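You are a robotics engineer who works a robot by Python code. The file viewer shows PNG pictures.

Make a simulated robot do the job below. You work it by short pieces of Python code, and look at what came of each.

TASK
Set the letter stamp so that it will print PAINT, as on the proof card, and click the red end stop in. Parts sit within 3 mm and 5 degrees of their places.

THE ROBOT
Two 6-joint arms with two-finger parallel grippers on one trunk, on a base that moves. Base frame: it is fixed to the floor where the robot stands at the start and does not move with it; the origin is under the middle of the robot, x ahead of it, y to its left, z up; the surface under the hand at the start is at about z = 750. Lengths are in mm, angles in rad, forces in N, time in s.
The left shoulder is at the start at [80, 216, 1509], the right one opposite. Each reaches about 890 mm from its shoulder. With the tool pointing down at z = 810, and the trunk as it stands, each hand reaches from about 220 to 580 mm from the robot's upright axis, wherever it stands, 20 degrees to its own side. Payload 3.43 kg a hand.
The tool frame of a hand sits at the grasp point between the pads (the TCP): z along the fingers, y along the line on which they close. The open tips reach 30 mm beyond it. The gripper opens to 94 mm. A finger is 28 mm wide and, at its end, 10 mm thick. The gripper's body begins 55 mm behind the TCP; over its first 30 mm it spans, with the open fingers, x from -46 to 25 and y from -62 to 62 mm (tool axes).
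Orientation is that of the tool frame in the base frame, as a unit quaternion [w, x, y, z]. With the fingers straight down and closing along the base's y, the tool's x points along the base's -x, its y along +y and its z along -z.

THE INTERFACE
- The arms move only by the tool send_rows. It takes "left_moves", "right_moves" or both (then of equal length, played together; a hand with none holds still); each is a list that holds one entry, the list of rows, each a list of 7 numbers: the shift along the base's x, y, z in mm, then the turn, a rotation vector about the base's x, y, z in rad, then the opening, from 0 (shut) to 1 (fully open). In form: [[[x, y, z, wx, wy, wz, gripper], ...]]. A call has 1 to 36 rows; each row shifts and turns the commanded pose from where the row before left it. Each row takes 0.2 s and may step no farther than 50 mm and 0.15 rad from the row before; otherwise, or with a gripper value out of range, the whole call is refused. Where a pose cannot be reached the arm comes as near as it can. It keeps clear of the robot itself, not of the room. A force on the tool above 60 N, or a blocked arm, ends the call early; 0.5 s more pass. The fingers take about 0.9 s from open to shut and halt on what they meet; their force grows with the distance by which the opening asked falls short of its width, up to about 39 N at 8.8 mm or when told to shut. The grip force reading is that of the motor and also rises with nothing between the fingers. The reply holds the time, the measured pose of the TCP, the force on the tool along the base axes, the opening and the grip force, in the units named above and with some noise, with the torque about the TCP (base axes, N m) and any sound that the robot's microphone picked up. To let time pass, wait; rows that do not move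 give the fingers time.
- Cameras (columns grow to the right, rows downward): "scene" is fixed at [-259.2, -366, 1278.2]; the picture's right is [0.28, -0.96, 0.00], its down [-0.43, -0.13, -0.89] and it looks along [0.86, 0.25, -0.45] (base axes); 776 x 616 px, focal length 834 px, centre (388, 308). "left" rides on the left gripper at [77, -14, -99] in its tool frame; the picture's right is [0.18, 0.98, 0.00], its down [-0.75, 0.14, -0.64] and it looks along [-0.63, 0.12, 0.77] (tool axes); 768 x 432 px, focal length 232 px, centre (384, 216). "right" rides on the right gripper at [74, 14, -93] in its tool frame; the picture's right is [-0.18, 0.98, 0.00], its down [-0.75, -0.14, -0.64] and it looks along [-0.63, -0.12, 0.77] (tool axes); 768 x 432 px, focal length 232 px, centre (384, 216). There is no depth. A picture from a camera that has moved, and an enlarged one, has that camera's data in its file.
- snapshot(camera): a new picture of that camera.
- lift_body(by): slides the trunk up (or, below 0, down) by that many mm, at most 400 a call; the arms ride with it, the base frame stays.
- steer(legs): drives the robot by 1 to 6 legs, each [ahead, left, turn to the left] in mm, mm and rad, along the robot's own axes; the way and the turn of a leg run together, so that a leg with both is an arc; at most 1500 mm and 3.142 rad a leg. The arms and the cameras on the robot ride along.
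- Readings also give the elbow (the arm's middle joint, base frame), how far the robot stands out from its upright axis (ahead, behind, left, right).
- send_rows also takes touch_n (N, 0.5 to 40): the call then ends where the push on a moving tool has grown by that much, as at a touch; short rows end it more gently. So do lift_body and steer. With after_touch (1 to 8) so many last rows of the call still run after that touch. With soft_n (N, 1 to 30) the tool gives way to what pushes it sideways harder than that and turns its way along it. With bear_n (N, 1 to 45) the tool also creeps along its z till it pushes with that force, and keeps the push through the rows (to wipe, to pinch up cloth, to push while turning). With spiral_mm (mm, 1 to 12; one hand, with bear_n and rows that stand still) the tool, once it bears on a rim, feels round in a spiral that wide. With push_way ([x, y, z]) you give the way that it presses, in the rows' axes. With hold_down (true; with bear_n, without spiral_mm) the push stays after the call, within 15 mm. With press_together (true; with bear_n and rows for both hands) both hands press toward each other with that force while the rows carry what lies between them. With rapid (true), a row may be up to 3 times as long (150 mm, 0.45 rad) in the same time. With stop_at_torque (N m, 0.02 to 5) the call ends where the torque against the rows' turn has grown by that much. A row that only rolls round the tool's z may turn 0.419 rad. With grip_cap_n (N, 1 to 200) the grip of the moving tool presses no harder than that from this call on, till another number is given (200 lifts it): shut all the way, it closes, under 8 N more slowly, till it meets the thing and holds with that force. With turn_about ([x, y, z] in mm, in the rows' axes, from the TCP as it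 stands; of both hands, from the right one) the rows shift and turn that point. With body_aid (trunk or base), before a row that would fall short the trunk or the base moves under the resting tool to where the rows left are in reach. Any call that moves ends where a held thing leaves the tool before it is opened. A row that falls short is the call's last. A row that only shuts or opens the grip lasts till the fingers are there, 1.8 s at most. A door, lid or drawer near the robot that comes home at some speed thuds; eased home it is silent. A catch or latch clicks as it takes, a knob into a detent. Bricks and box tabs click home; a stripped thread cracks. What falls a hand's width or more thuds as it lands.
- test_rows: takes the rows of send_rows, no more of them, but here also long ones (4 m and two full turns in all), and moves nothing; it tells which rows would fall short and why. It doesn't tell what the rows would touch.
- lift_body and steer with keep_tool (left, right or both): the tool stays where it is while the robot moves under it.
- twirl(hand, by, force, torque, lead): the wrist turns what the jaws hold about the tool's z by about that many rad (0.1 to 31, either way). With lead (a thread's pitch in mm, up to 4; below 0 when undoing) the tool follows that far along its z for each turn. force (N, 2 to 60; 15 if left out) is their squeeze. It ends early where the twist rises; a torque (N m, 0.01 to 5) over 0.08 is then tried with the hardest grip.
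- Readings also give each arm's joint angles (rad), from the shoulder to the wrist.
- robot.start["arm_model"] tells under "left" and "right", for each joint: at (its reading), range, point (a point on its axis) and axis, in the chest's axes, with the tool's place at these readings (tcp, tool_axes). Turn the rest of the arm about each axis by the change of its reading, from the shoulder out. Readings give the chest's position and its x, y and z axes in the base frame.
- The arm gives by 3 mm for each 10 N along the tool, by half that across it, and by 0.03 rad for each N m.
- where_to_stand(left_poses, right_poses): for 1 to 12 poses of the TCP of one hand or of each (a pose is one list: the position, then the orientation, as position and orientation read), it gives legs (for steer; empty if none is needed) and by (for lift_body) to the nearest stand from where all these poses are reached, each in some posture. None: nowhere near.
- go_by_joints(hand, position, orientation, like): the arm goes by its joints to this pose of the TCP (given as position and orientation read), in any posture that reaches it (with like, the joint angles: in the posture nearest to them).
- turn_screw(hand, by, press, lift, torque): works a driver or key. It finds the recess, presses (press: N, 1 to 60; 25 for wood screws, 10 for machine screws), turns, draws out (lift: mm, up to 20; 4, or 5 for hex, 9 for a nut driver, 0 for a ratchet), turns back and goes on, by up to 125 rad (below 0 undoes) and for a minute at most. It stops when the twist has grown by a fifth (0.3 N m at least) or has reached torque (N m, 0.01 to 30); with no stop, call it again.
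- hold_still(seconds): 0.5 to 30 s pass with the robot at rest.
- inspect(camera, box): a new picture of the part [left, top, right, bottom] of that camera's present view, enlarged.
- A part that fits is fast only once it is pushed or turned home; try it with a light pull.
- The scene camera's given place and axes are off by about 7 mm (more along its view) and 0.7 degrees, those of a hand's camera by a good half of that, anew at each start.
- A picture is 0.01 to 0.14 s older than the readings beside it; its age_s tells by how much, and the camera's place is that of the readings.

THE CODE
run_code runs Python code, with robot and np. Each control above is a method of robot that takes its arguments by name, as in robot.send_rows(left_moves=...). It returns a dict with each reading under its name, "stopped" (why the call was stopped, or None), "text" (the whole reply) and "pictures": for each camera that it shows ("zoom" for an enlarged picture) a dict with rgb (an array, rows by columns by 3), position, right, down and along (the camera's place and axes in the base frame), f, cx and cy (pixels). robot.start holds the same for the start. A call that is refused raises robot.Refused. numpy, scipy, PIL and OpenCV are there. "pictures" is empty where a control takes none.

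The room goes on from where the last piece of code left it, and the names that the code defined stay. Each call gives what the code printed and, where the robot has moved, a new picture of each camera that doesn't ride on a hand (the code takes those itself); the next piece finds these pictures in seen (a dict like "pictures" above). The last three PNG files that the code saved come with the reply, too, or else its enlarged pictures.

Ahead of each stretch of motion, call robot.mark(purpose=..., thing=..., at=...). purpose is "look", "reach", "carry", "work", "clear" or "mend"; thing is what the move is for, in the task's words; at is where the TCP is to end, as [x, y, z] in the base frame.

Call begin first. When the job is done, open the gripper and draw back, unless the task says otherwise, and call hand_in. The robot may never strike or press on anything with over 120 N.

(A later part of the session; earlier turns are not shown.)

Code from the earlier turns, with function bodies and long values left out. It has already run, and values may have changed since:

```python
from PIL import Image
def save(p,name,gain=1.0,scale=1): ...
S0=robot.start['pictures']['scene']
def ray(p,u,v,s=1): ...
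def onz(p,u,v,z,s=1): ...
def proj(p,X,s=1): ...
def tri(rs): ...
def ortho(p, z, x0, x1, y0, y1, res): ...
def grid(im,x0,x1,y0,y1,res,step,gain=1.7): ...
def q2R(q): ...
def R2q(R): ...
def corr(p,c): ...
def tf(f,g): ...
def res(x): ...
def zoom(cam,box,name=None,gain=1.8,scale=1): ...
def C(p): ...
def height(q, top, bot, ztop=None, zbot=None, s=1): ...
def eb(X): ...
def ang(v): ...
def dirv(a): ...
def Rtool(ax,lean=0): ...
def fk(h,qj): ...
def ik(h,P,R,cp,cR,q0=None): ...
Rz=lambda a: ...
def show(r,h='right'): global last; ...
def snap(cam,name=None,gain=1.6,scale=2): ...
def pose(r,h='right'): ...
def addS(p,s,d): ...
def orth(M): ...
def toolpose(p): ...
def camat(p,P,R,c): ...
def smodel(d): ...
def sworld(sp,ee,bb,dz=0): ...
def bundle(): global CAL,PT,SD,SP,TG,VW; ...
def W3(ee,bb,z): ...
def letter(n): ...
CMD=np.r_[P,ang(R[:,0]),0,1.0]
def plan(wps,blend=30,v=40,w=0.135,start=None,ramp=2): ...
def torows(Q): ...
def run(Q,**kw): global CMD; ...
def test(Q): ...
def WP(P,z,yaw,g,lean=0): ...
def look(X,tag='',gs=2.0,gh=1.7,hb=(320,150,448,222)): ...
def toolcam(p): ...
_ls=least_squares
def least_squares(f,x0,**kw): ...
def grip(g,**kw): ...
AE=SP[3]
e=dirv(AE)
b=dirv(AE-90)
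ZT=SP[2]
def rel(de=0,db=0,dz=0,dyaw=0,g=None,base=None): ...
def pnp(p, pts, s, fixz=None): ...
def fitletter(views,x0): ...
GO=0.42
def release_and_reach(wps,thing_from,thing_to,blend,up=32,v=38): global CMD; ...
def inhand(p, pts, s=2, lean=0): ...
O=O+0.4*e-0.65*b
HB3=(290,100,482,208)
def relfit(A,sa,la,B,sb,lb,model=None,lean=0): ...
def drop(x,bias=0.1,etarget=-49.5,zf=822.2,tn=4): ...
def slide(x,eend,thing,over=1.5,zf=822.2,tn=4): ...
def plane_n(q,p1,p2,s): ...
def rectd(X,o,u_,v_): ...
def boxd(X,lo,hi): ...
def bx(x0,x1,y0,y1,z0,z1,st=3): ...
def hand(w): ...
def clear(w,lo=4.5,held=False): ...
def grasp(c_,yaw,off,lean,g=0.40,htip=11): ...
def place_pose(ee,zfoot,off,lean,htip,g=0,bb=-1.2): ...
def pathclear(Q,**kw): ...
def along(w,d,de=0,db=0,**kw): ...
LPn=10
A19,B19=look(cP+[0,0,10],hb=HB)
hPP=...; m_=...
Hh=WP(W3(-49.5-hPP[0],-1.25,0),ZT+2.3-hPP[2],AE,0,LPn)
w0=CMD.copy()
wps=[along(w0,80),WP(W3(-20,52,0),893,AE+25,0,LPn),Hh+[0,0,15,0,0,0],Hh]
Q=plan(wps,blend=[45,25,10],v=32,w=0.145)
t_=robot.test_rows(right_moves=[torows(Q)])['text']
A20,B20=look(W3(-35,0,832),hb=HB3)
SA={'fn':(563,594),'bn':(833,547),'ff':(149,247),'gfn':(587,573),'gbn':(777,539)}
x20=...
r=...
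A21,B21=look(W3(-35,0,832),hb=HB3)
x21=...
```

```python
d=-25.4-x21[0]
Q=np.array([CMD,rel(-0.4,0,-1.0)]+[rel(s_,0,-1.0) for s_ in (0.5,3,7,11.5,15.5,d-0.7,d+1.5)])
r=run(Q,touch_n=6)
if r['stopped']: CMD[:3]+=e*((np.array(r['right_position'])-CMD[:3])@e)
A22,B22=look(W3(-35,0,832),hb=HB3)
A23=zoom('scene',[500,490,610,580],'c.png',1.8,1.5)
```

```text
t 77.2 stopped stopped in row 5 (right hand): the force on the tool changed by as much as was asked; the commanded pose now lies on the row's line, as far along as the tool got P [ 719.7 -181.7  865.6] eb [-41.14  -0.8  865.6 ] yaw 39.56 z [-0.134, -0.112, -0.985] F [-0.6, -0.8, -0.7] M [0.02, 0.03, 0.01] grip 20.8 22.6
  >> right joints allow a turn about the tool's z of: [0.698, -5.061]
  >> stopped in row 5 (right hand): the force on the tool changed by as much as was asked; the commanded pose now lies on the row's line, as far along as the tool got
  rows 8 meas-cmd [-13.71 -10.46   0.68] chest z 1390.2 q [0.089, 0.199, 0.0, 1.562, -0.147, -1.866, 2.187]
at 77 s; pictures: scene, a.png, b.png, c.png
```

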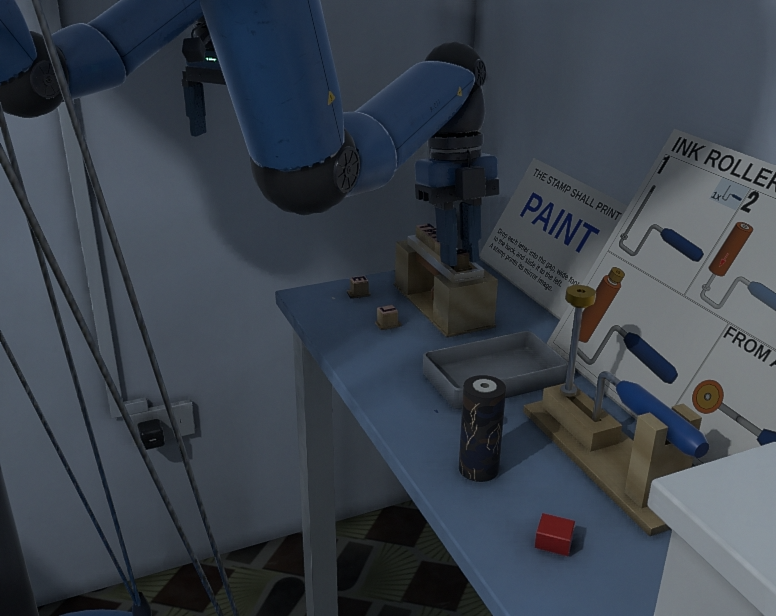

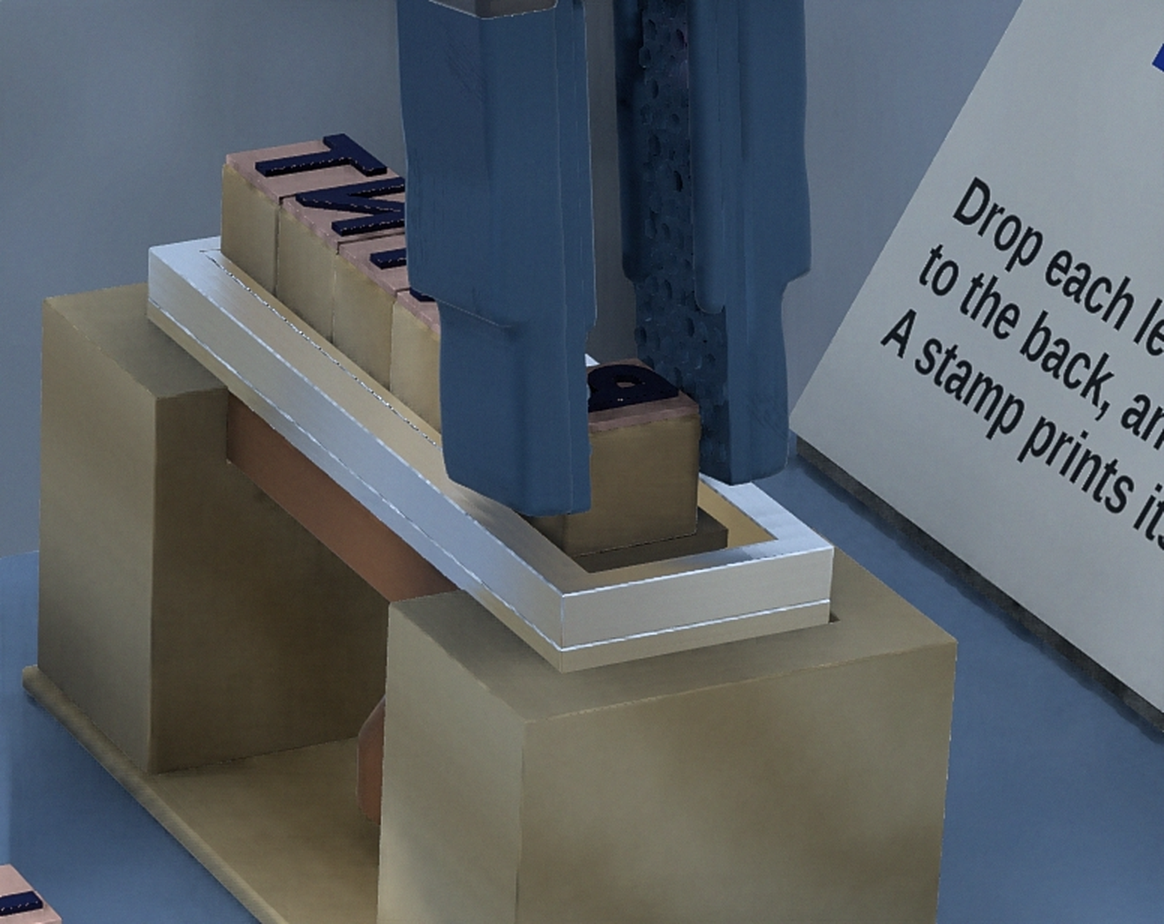

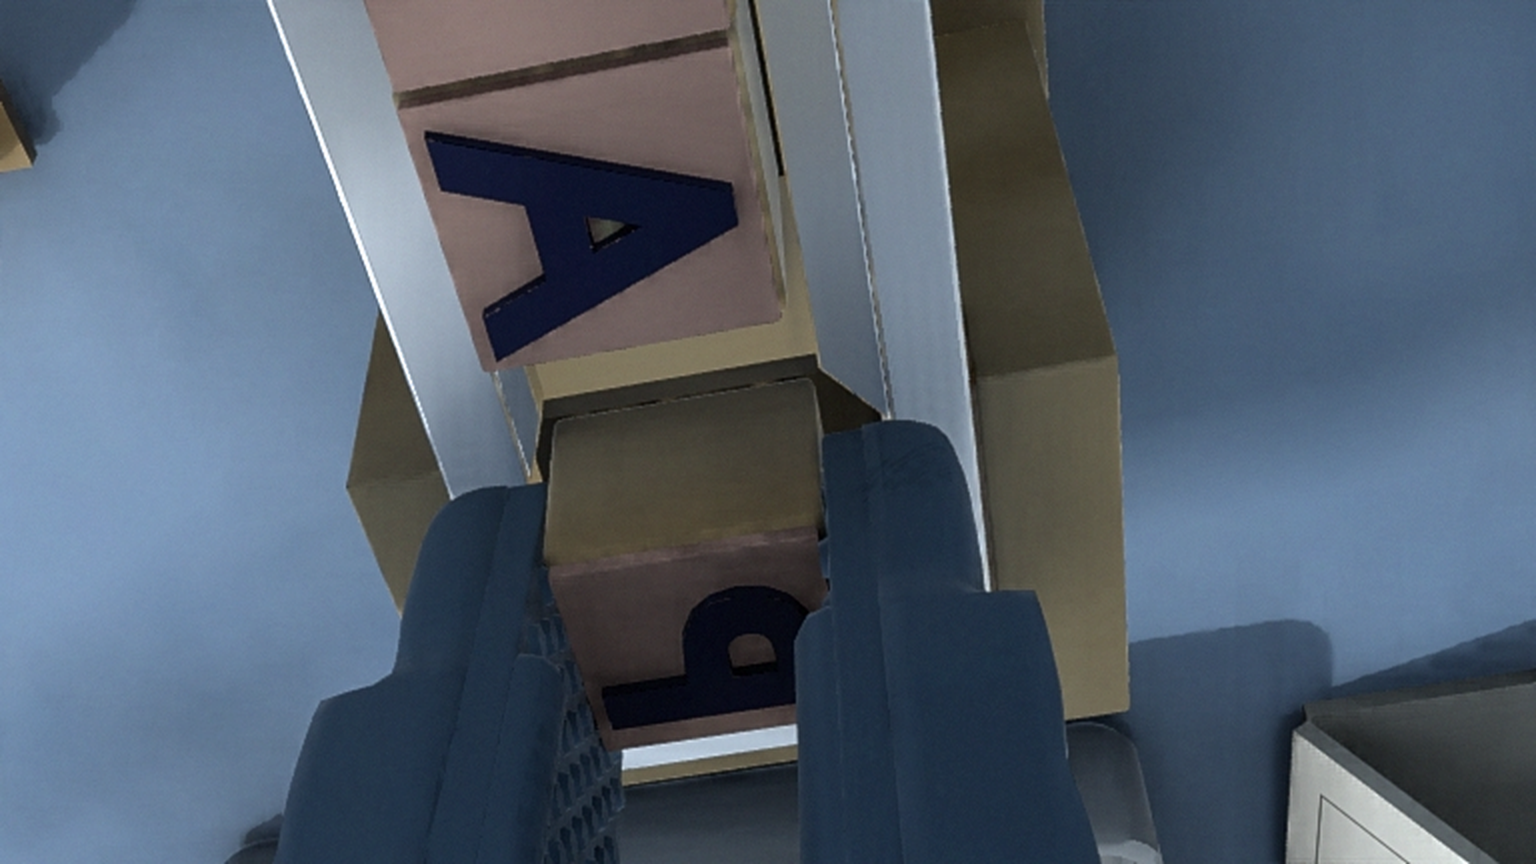

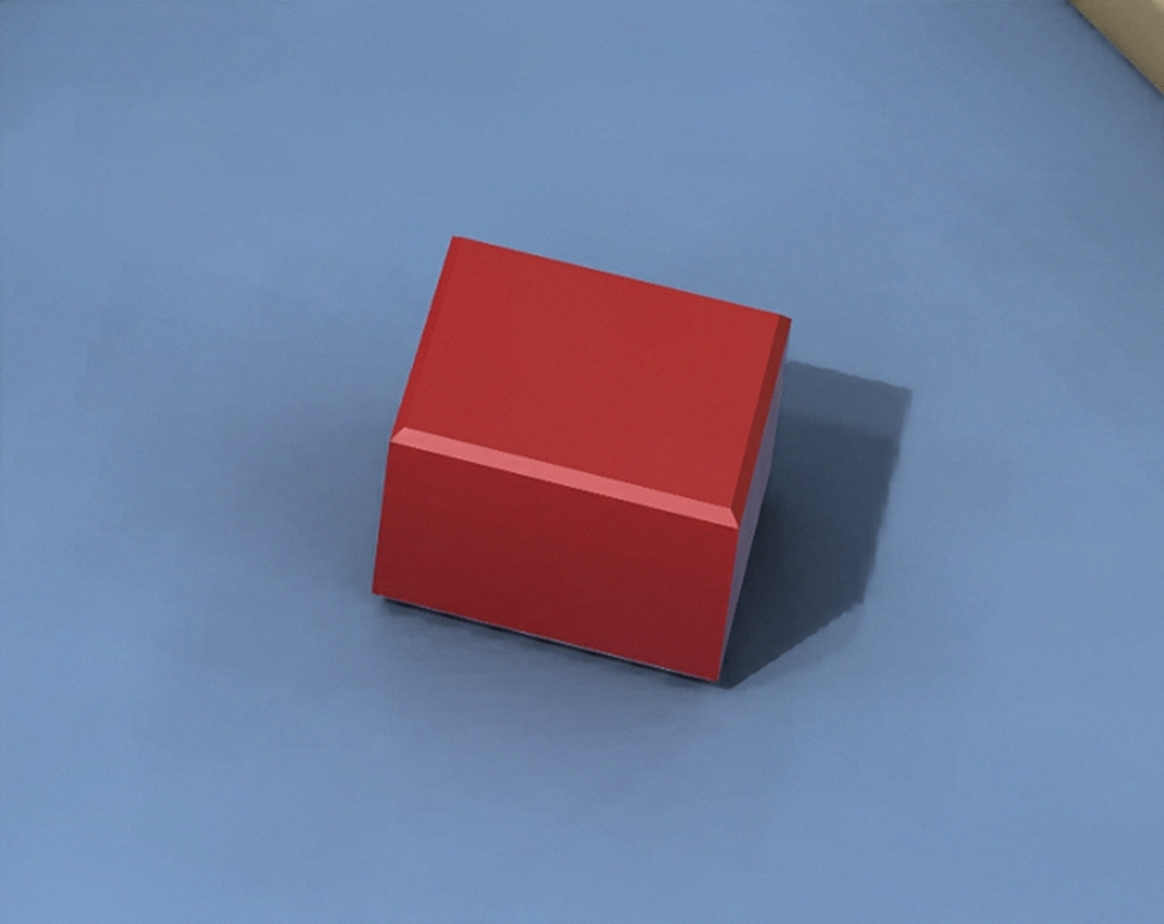

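```python
x22=relfit(A22,SA,{'fb':(728,529),'b':(699,404)},B22,[('lbr',(888,420)),('lbt',(819,367)),('lfr',(531,478)),(15.2,(831,5)),(-15.2,(496,378)),(21.85,(930,5)),(21.85,(989,570)),(-21.85,(269,5)),(-21.85,(452,498))],{'d':(550,578),'c':(820,532)})
q=C(A22)
print('A foot',eb(onz(C(A19),471,557,825.7,1.5)))
im=Image.open('a.png').crop((420,330,860,620)).resize((1540,1015),Image.BICUBIC); im.save('a2.png')
print(inhand(B20,{'gc':(871,344),'gd':(525,404),'fc':(873,363),'fd':(524,423),'d':(550,578),'c':(820,532),'a':(608,750)},lean=10))
```

```text
part e,b,z,yaw [-41.62  -1.35 823.18   0.61] tool [-41.92  -1.59 864.78  39.64] stamp shift [-0.06 -0.01  0.09] maxres 1.6
A foot [-13.82  10.17 825.7 ]
(array([ -0.71,  -0.09, -42.66,   0.05]), 3.4)
at 77 s; pictures: a2.png
```

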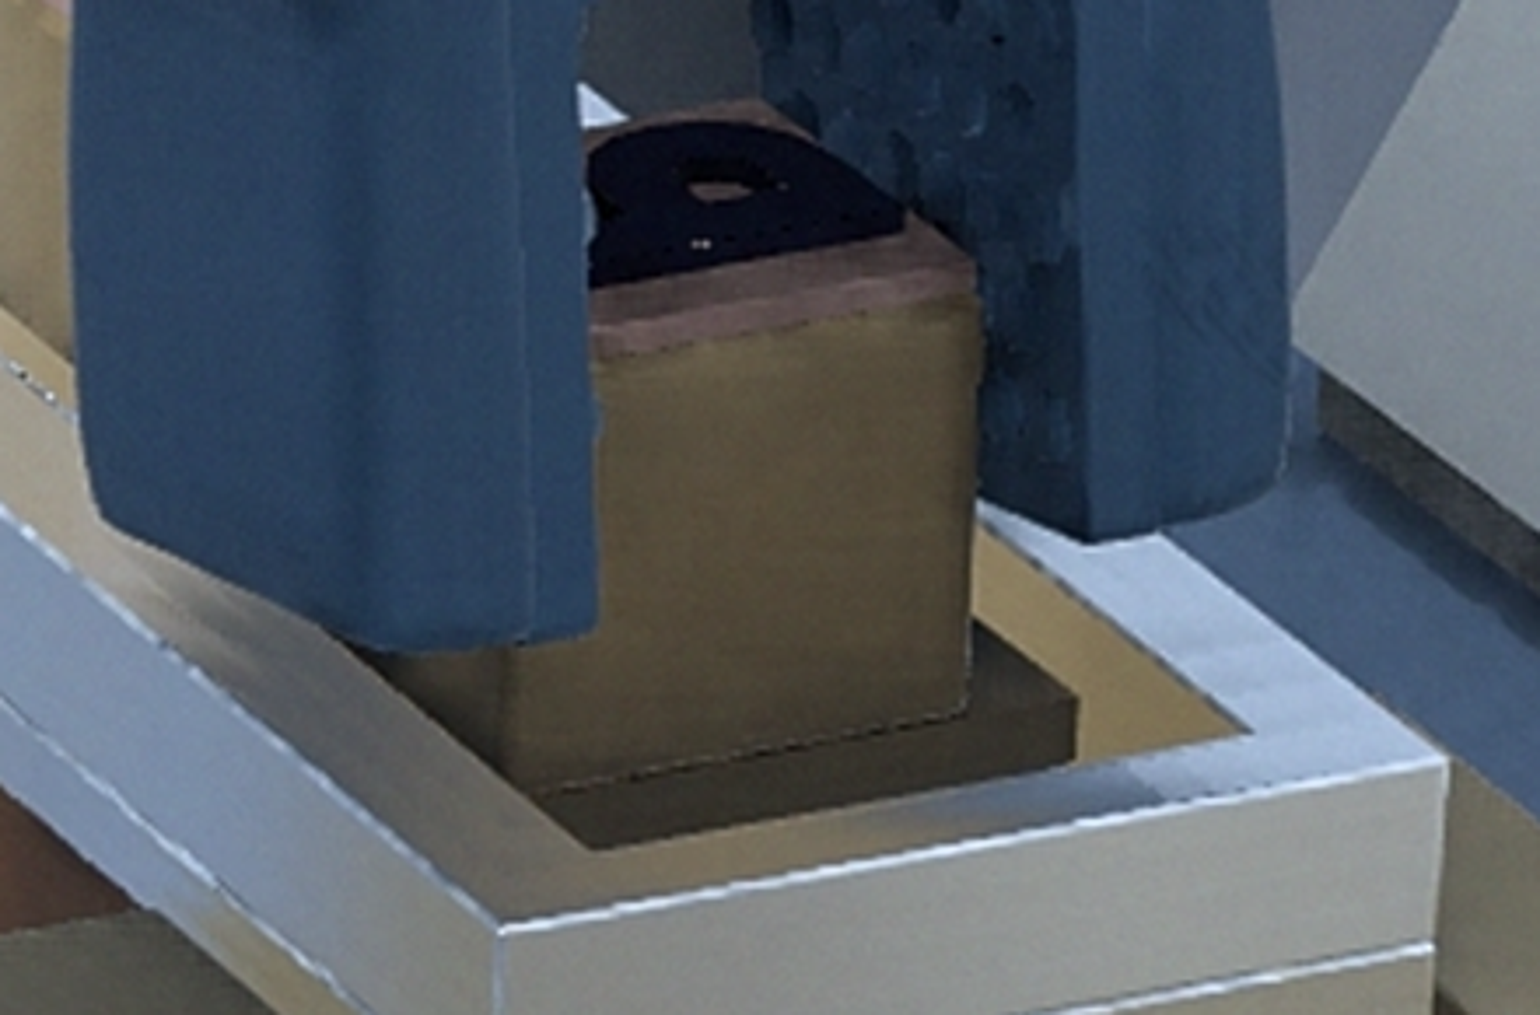

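```python
d=-25.4-x22[0]
Q=np.array([CMD]+[rel(s_,0.1,-0.1) for s_ in (1.5,4.5,8.5,12.5,d-0.7,d+1.5)])
r=run(Q,touch_n=6)
if r['stopped']: CMD[:3]+=e*((np.array(r['right_position'])-CMD[:3])@e)
A24,B24=look(W3(-35,0,832),hb=HB3)
```

```text
t 78.9 stopped None P [ 731.2 -170.7  864.3] eb [-25.26  -1.92 864.3 ] yaw 39.55 z [-0.133, -0.113, -0.985] F [-0.5, -1.1, -1.1] M [-0.02, 0.01, -0.05] grip 20.8 22.1
  >> right joints allow a turn about the tool's z of: [0.698, -5.236]
  rows 6 meas-cmd [-2.65  0.31 -0.52] chest z 1392.4 q [0.056, 0.229, 0.0, 1.524, -0.143, -1.859, 2.222]
at 79 s; pictures: scene, a.png, b.png
```

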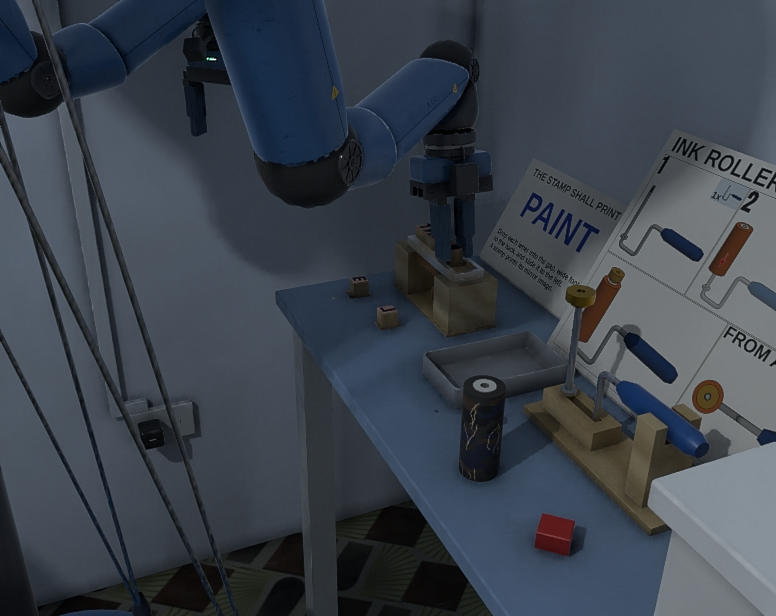

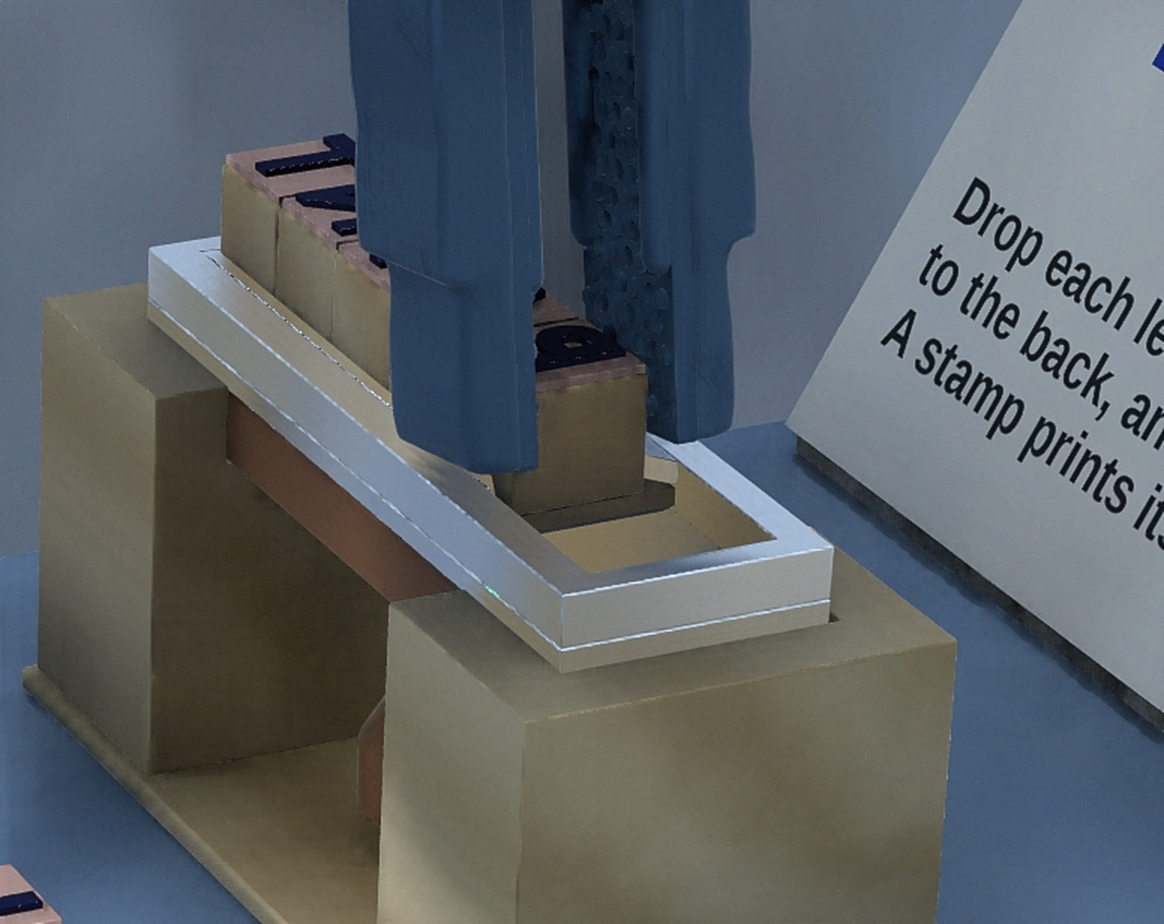

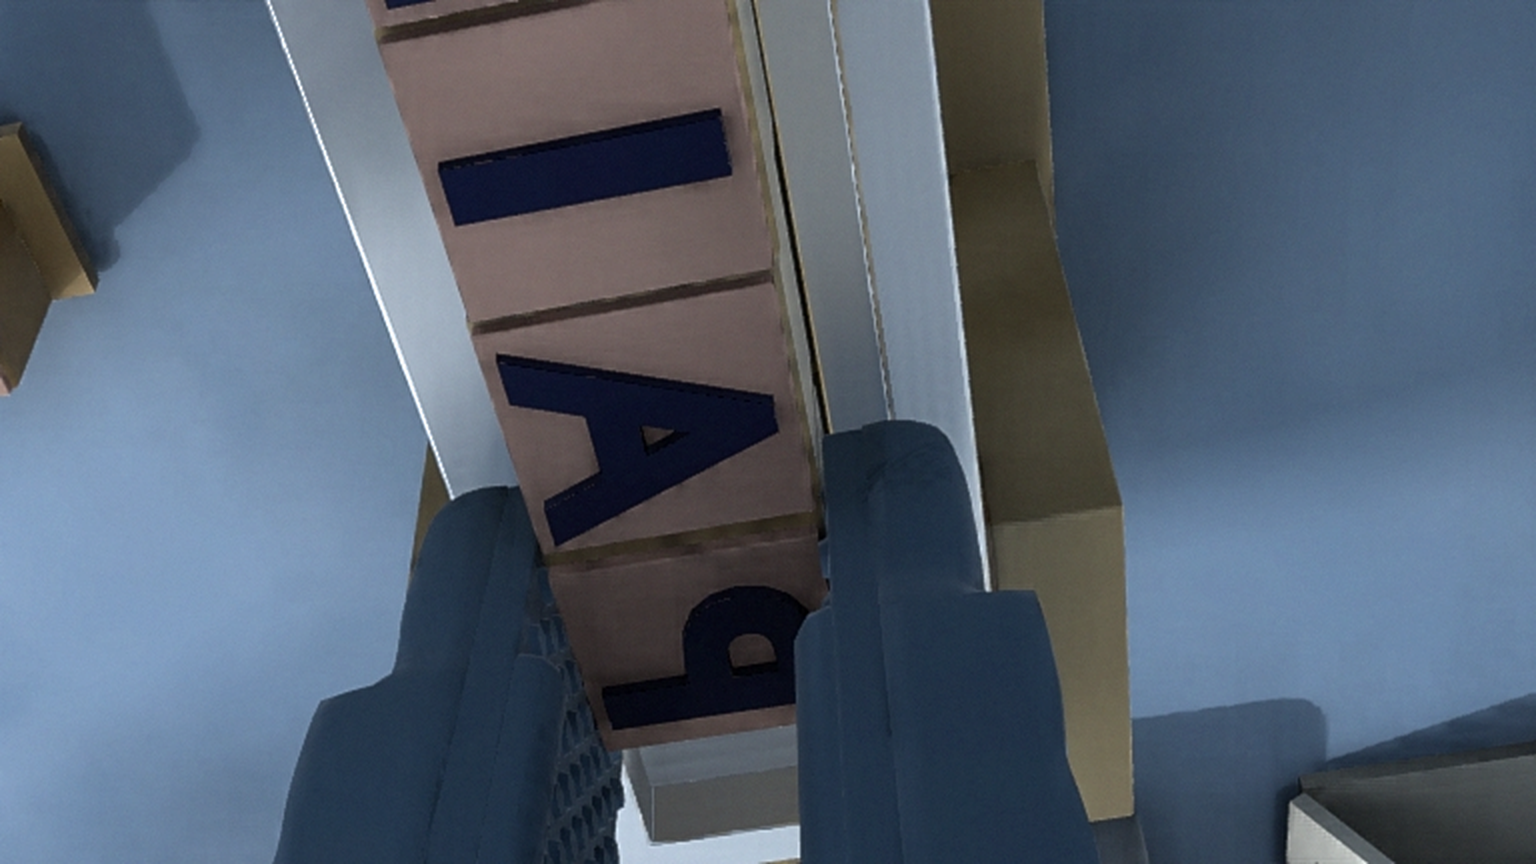

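```python
Q=np.array([CMD]+[rel(s_,0,-0.2) for s_ in (0.8,1.5,2.0)])
r=run(Q,touch_n=5)
A25,B25=look(W3(-35,0,832),hb=HB3)
# red stop model fit
q=C(A23)
def stopmodel(a_,b_,h,c_): # half length(e), half width(b), height, chamfer
    M={}
    for k,(sl,st) in zip('abcd',[(-1,-1),(-1,1),(1,1),(1,-1)]):
        M['t'+k]=(sl*(a_-c_),st*(b_-c_),h); M['u'+k]=(sl*a_,st*b_,h-c_); M['l'+k]=(sl*a_,st*b_,c_)
    return M
sp_={'ta':(403,428),'tb':(731,508),'tc':(779,315),'td':(463,238),'ua':(391,441),'ub':(738,527),'uc':(791,319),'ud':(453,237),'la':(373,593),'lb':(719,681)}
def f(x):
    M=stopmodel(*x[3:]); return np.concatenate([proj(q,np.array([x[0],x[1],750.5+M[k][2]])+M[k][1]*dirv(x[2])+M[k][0]*dirv(x[2]+90),1.5)-px for k,px in sp_.items()])
s_=_ls(f,[327,-355,-94,14,15,19,1]); xS=s_.x; print(xS,np.abs(s_.fun).max(),eb(np.r_[xS[:2],750])); SM=stopmodel(*xS[3:])
```

```text
t 79.7 stopped None P [ 731.5 -170.4  864.2] eb [-24.84  -1.96 864.2 ] yaw 39.40 z [-0.135, -0.114, -0.984] F [-2.2, -3.9, 0.4] M [-0.07, 0.05, -0.01] grip 20.8 22.6
  >> right joints allow a turn about the tool's z of: [0.698, -5.236]
  rows 3 meas-cmd [-3.89 -0.67 -0.42] chest z 1392.4 q [0.054, 0.23, 0.0, 1.518, -0.145, -1.859, 2.224]
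[ 325.71 -355.41  -94.17   13.68   14.75   19.01    0.93] 1.7969609448358597 [-455.24 -118.77  750.  ]
at 80 s; pictures: scene, a.png, b.png
```

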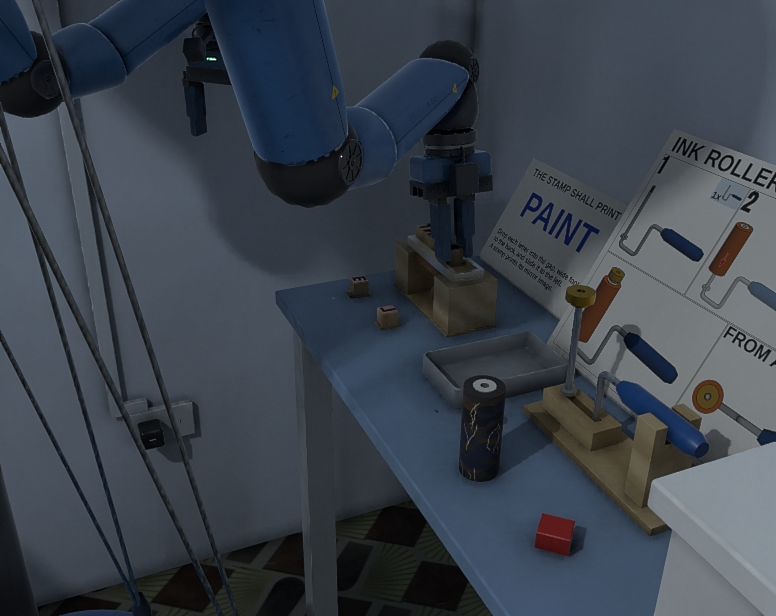

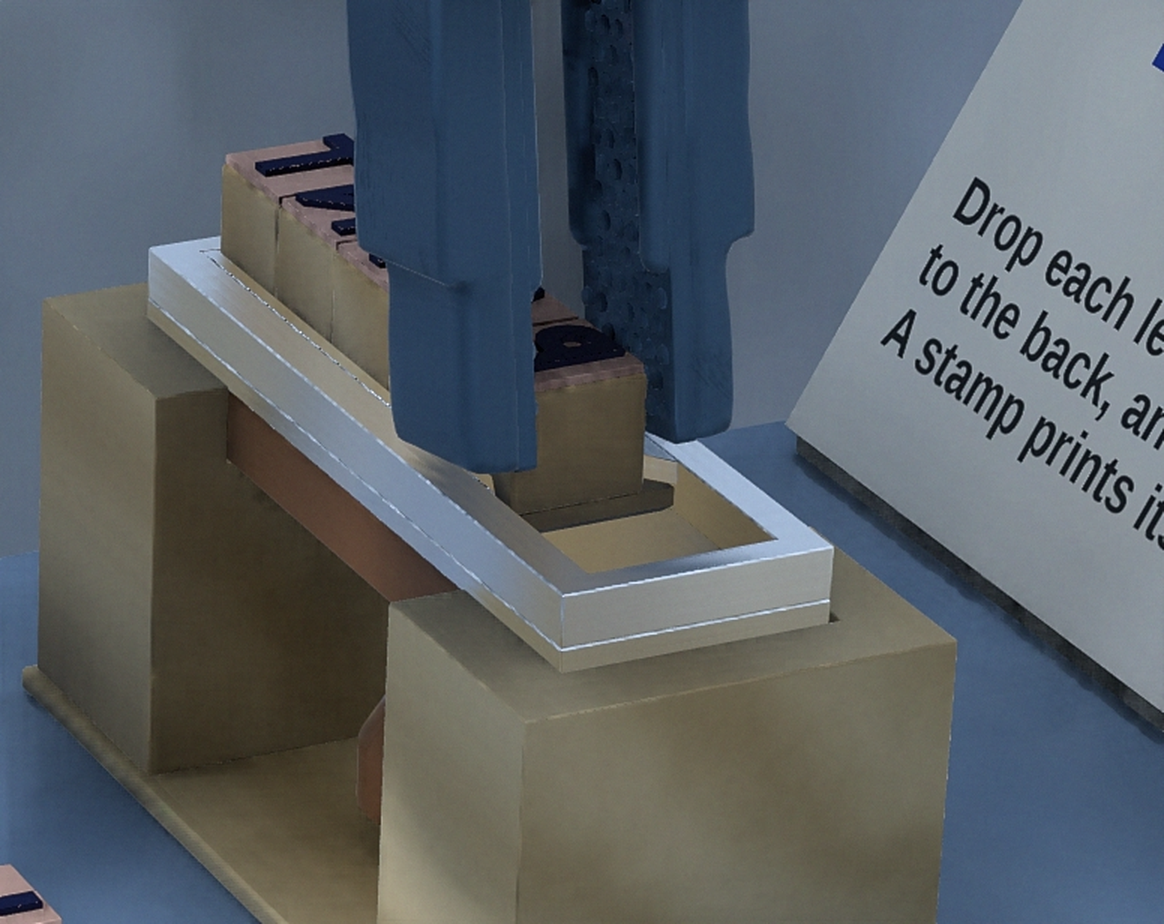

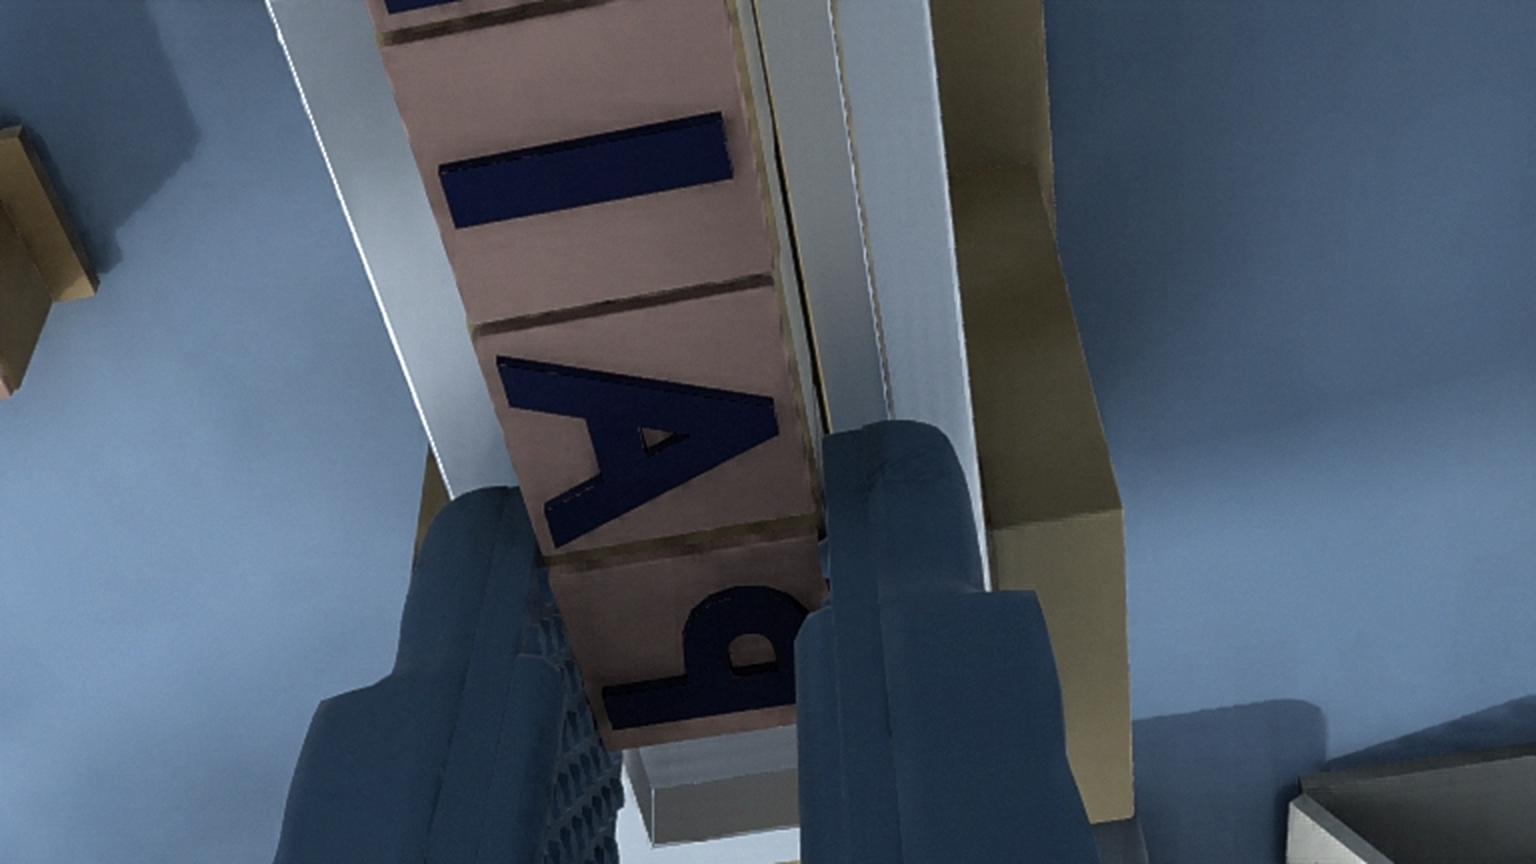

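```python
q=C(S0)
def atb(px,bb):
    o,d=ray(q,*px,2); t=(bb-(o-O)@b)/(d@b); return eb(o+t*d)
print('nut',atb((1160,578),-1),'handle',atb((1265,765),-1),atb((1405,875),-1),'post',atb((1300,835),-25))
bs=onz(q,959,945,750.5,2); print('sleeve',eb(bs),height(q,(968,770),(959,945),zbot=750.5,s=2)[1])
yS=xS[2]+90; cS=np.r_[xS[:2],760]; gS=cS-1.0*dirv(yS); GS=0.52
st_=rel(-2.2,g=GO)
wpsS=[WP(W3(-130,-75,0),912,AE-12,GS,4),WP(W3(-400,-122,0),912,yS+5,GS,0),WP(gS,870,yS,GS),WP(gS,790.2,yS,GS)]
Q=plan([rel(dz=34,base=st_)]+wpsS,blend=[12,60,40,30],start=st_,v=42); test(Q); pathclear(Q[:6],lo=-35.5)
def clear2(w,held=False):
    X=hand(w)
    if held: X=np.vstack([X,w[:3]+bx(-15,15,-15,15,20,40)@Rtool(w[3]).T])
    return [int(boxd(X,*B_)) for B_ in(([-315,-18,750],[-281,16,914]),([-352,-158,750],[-308,-114,845]),([-490,-32,750],[-340,30,860]))]
print([clear2(w) for w in Q])
```

```text
nut [-296.87   -1.    908.57] handle [-392.34   -1.    853.01] [-486.37   -1.    852.47] post [-446.79  -25.    854.31]
sleeve [-342.72 -131.8   750.5 ] [ 403.73 -271.8   853.32]
16 right hand would fall short: row 8, 9, 10, 11, 12, 13, 14, 15, 16 (row 8: the arm would meet the robot's body; short by 4.0 mm and 0.0 rad; another posture of the arm reaches the last pose; with body_aid the robot looks for a place from which the rows are in reach)
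big [136, 138, 140, 141, 138, 137, 139, 144, 149, 153]
small [123, 127, 135, 143, 153, 163, 174, 184, 192, 200]
stand [20, 27, 38, 48, 51, 53, 55, 58, 65, 77]
stamp [9, 16, 27, 37, 40, 42, 44, 52, 65, 81]
letters [7, 7, 11, 20, 22, 33, 48, 65, 84, 104]
tray [124, 128, 130, 134, 124, 115, 108, 104, 102, 102]
[[221, 278, 288], [223, 278, 291], [216, 269, 288], [182, 234, 253], [150, 200, 218], [121, 165, 181], [85, 126, 142], [54, 88, 103], [42, 56, 70], [44, 38, 53], [61, 36, 47], [89, 35, 53], [82, 39, 53], [73, 61, 49], [62, 66, 44], [61, 54, 35], [61, 52, 23]]
at 80 s; pictures: scene
```

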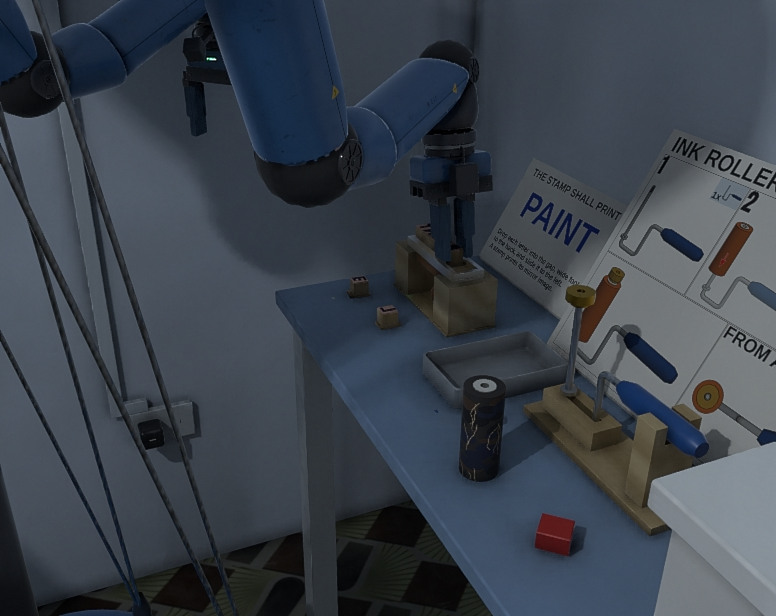

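```python
cp=np.array([280,161.5,1392.4]); cR=Rz(-8); SH=cp+cR@np.array([79.6,-215.5,0]); print(eb(SH))
qq=[0.05,0.23,0,1.5,-0.14,-1.86,2.2]
for i,w in enumerate(Q):
    qq,err=ik('right',w[:3],Rtool(w[3],w[4]),cp,cR,qq); print(i,eb(w[:3]),qq,round(err,1),fk('right',qq)[2][3])
def pol(r_,a,z,yaw): return WP(SH+r_*dirv(a),z,yaw,GS)
for rr in(280,300,330,360):
    Qt=plan([rel(dz=34,base=st_),pol(rr+30,-30,915,25),pol(rr,-50,915,15),pol(rr,-70,915,5),pol(rr,-88,915,yS),WP(gS,850,yS,GS),WP(gS,790.2,yS,GS)],blend=40,start=st_,v=42); print(rr,end=' '); test(Qt)
```

```text
[-266.07 -341.79 1392.4 ]
0 [-23.62   0.01 864.62] [ 0.06  0.24  0.    1.5  -0.14 -1.85  2.23] 0.0 [ 200.82 -222.3  -343.24]
1 [-23.62   0.01 878.32] [ 0.06  0.24  0.    1.54 -0.14 -1.89  2.22] 0.0 [ 201.83 -222.36 -342.88]
2 [-32.66  -6.37 899.74] [ 0.07  0.22  0.    1.64 -0.14 -1.96  2.22] 0.0 [ 193.77 -223.18 -345.63]
3 [-66.1  -29.94 903.96] [ 0.11  0.11  0.    1.8  -0.11 -2.    2.24] 0.0 [ 154.9  -224.07 -356.09]
4 [-100.06  -52.75  907.96] [ 0.17 -0.    0.    1.94 -0.08 -2.01  2.26] 0.8 [ 116.01 -221.82 -362.19]
5 [-136.9   -70.71  910.7 ] [ 0.25 -0.1   0.    2.06 -0.06 -2.01  2.25] 0.6 [  81.4  -216.02 -364.06]
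6 [-176.17  -82.71  911.92] [ 0.37 -0.17  0.    2.14 -0.05 -2.    2.21] 0.0 [  55.12 -206.05 -363.12]
7 [-216.62  -90.08  912.  ] [ 0.51 -0.23  0.    2.19 -0.04 -1.98  2.14] 0.0 [  39.2  -192.77 -361.1 ]
8 [-257.13  -97.13  912.  ] [ 0.67 -0.27  0.    2.22 -0.04 -1.97  2.05] 0.0 [  32.48 -177.8  -359.03]
9 [-297.65 -104.18  912.  ] [ 0.85 -0.29  0.    2.24 -0.03 -1.96  1.95] 0.0 [  35.21 -164.95 -357.8 ]
10 [-338.16 -111.24  912.  ] [ 1.03 -0.29  0.    2.23 -0.02 -1.95  1.85] 0.0 [  45.35 -158.54 -357.95]
11 [-378.68 -117.94  910.81] [ 1.2  -0.26  0.    2.21 -0.01 -1.95  1.75] 0.0 [  58.63 -161.37 -359.41]
12 [-417.34 -120.92  897.99] [ 1.34 -0.22  0.    2.14 -0.   -1.91  1.68] 0.0 [  69.61 -172.83 -361.42]
13 [-447.77 -119.83  870.96] [ 1.42 -0.18  0.    2.02 -0.   -1.83  1.64] 0.0 [  75.39 -186.29 -362.87]
14 [-455.96 -119.46  831.32] [ 1.45 -0.18  0.    1.89 -0.   -1.71  1.63] 0.0 [  76.28 -188.41 -363.04]
15 [-455.96 -119.46  803.91] [ 1.45 -0.18  0.    1.8  -0.   -1.62  1.63] 0.0 [  76.36 -188.98 -363.09]
16 [-455.96 -119.46  790.2 ] [ 1.45 -0.17  0.    1.75 -0.   -1.58  1.63] 0.0 [  76.5  -190.14 -363.17]
280 16 every row is in reach
300 16 every row is in reach
330 17 every row is in reach
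360 18 every row is in reach
at 80 s; pictures: scene
```

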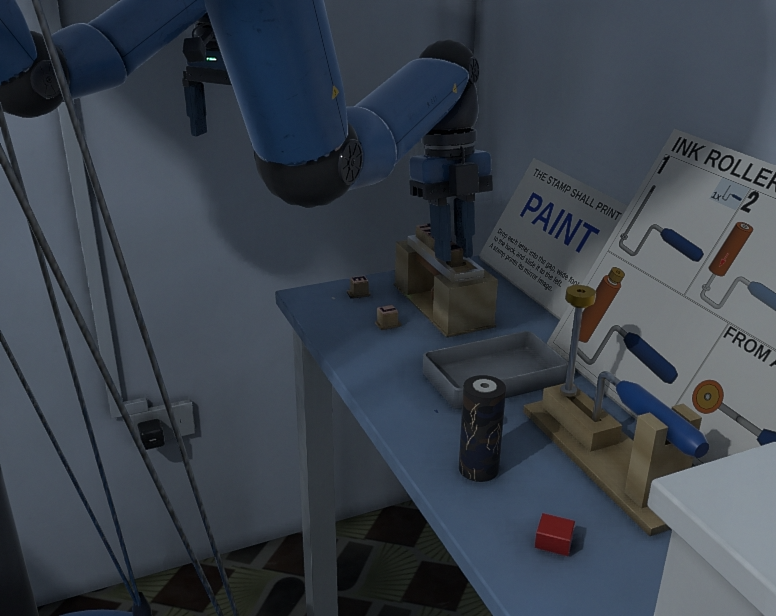

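```python
robot.mark(purpose='clear',thing='letter P',at=[float(x) for x in CMD[:3]+[0,0,40]])
r=run(np.array([CMD,rel(-2.0),rel(-2.0,g=GO)]))
assert r['right_grip_width']>35
r=robot.lift_body(by=40); show(r)
A26,B26=look(W3(-35,0,832),hb=(270,80,526,224))
CMD[:3]=(np.array(r['right_position'])+toolpose(B26)[0]+CMD[:3]+[0,0,40])/3
w1=pol(315,-30,950,25); w1[4]=3
Q=plan([w1,pol(283,-50,952,15),pol(283,-70,948,5),pol(288,-88,915,yS),WP(gS,850,yS,GS),WP(gS,790.2,yS,GS)],blend=40,v=42)
t_=robot.test_rows(right_moves=[torows(Q)])['text']; print(t_); print([clear2(w) for w in Q]); pathclear(Q[:4],lo=-35.5)
assert 'every row' in t_ and min(min(clear2(w)) for w in Q)>15
robot.mark(purpose='reach',thing='red end stop',at=[float(x) for x in Q[-1,:3]])
r=run(Q)
save(B26,'c.png',1.7,2)
A27,B27=look(cS+[0,0,15],hb=(305,130,465,220))
```

```text
t 81.2 stopped None P [ 731.2 -170.7  864.7] eb [-25.26  -1.92 864.7 ] yaw 39.40 z [-0.135, -0.114, -0.984] F [-0.3, 0.7, -0.2] M [-0.02, 0.03, 0.0] grip 39.1 0.2
  >> right joints allow a turn about the tool's z of: [0.698, -5.236]
  rows 2 meas-cmd [-2.65  0.31  0.08] chest z 1392.4 q [0.056, 0.229, 0.0, 1.524, -0.145, -1.861, 2.222]
t 82.3 stopped None P [ 732.5 -172.2  904.7] eb [-25.22   0.07 904.7 ] yaw 39.40 z [-0.135, -0.114, -0.984] F [0.3, 0.3, -0.2] M [-0.01, 0.01, 0.0] grip 39.1 0.0
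every row is in reach
[[226, 278, 296], [214, 267, 284], [191, 244, 259], [159, 212, 224], [123, 182, 190], [83, 152, 154], [43, 122, 118], [14, 96, 85], [10, 79, 63], [29, 74, 58], [69, 67, 53], [108, 58, 48], [95, 60, 47], [75, 64, 47], [61, 66, 43], [61, 54, 35], [61, 52, 23]]
big [143, 140, 136, 133, 132, 133]
small [143, 145, 151, 156, 164, 172]
stand [55, 57, 61, 66, 72, 79]
stamp [44, 46, 50, 55, 61, 71]
letters [27, 29, 33, 41, 56, 74]
tray [140, 137, 133, 129, 126, 126]
Traceback (most recent call last):
  File "code58", line 10, in <module>
    assert 'every row' in t_ and min(min(clear2(w)) for w in Q)>15
           ^^^^^^^^^^^^^^^^^^^^^^^^^^^^^^^^^^^^^^^^^^^^^^^^^^^^^^^
AssertionError
at 82 s; pictures: scene, a.png, b.png
```

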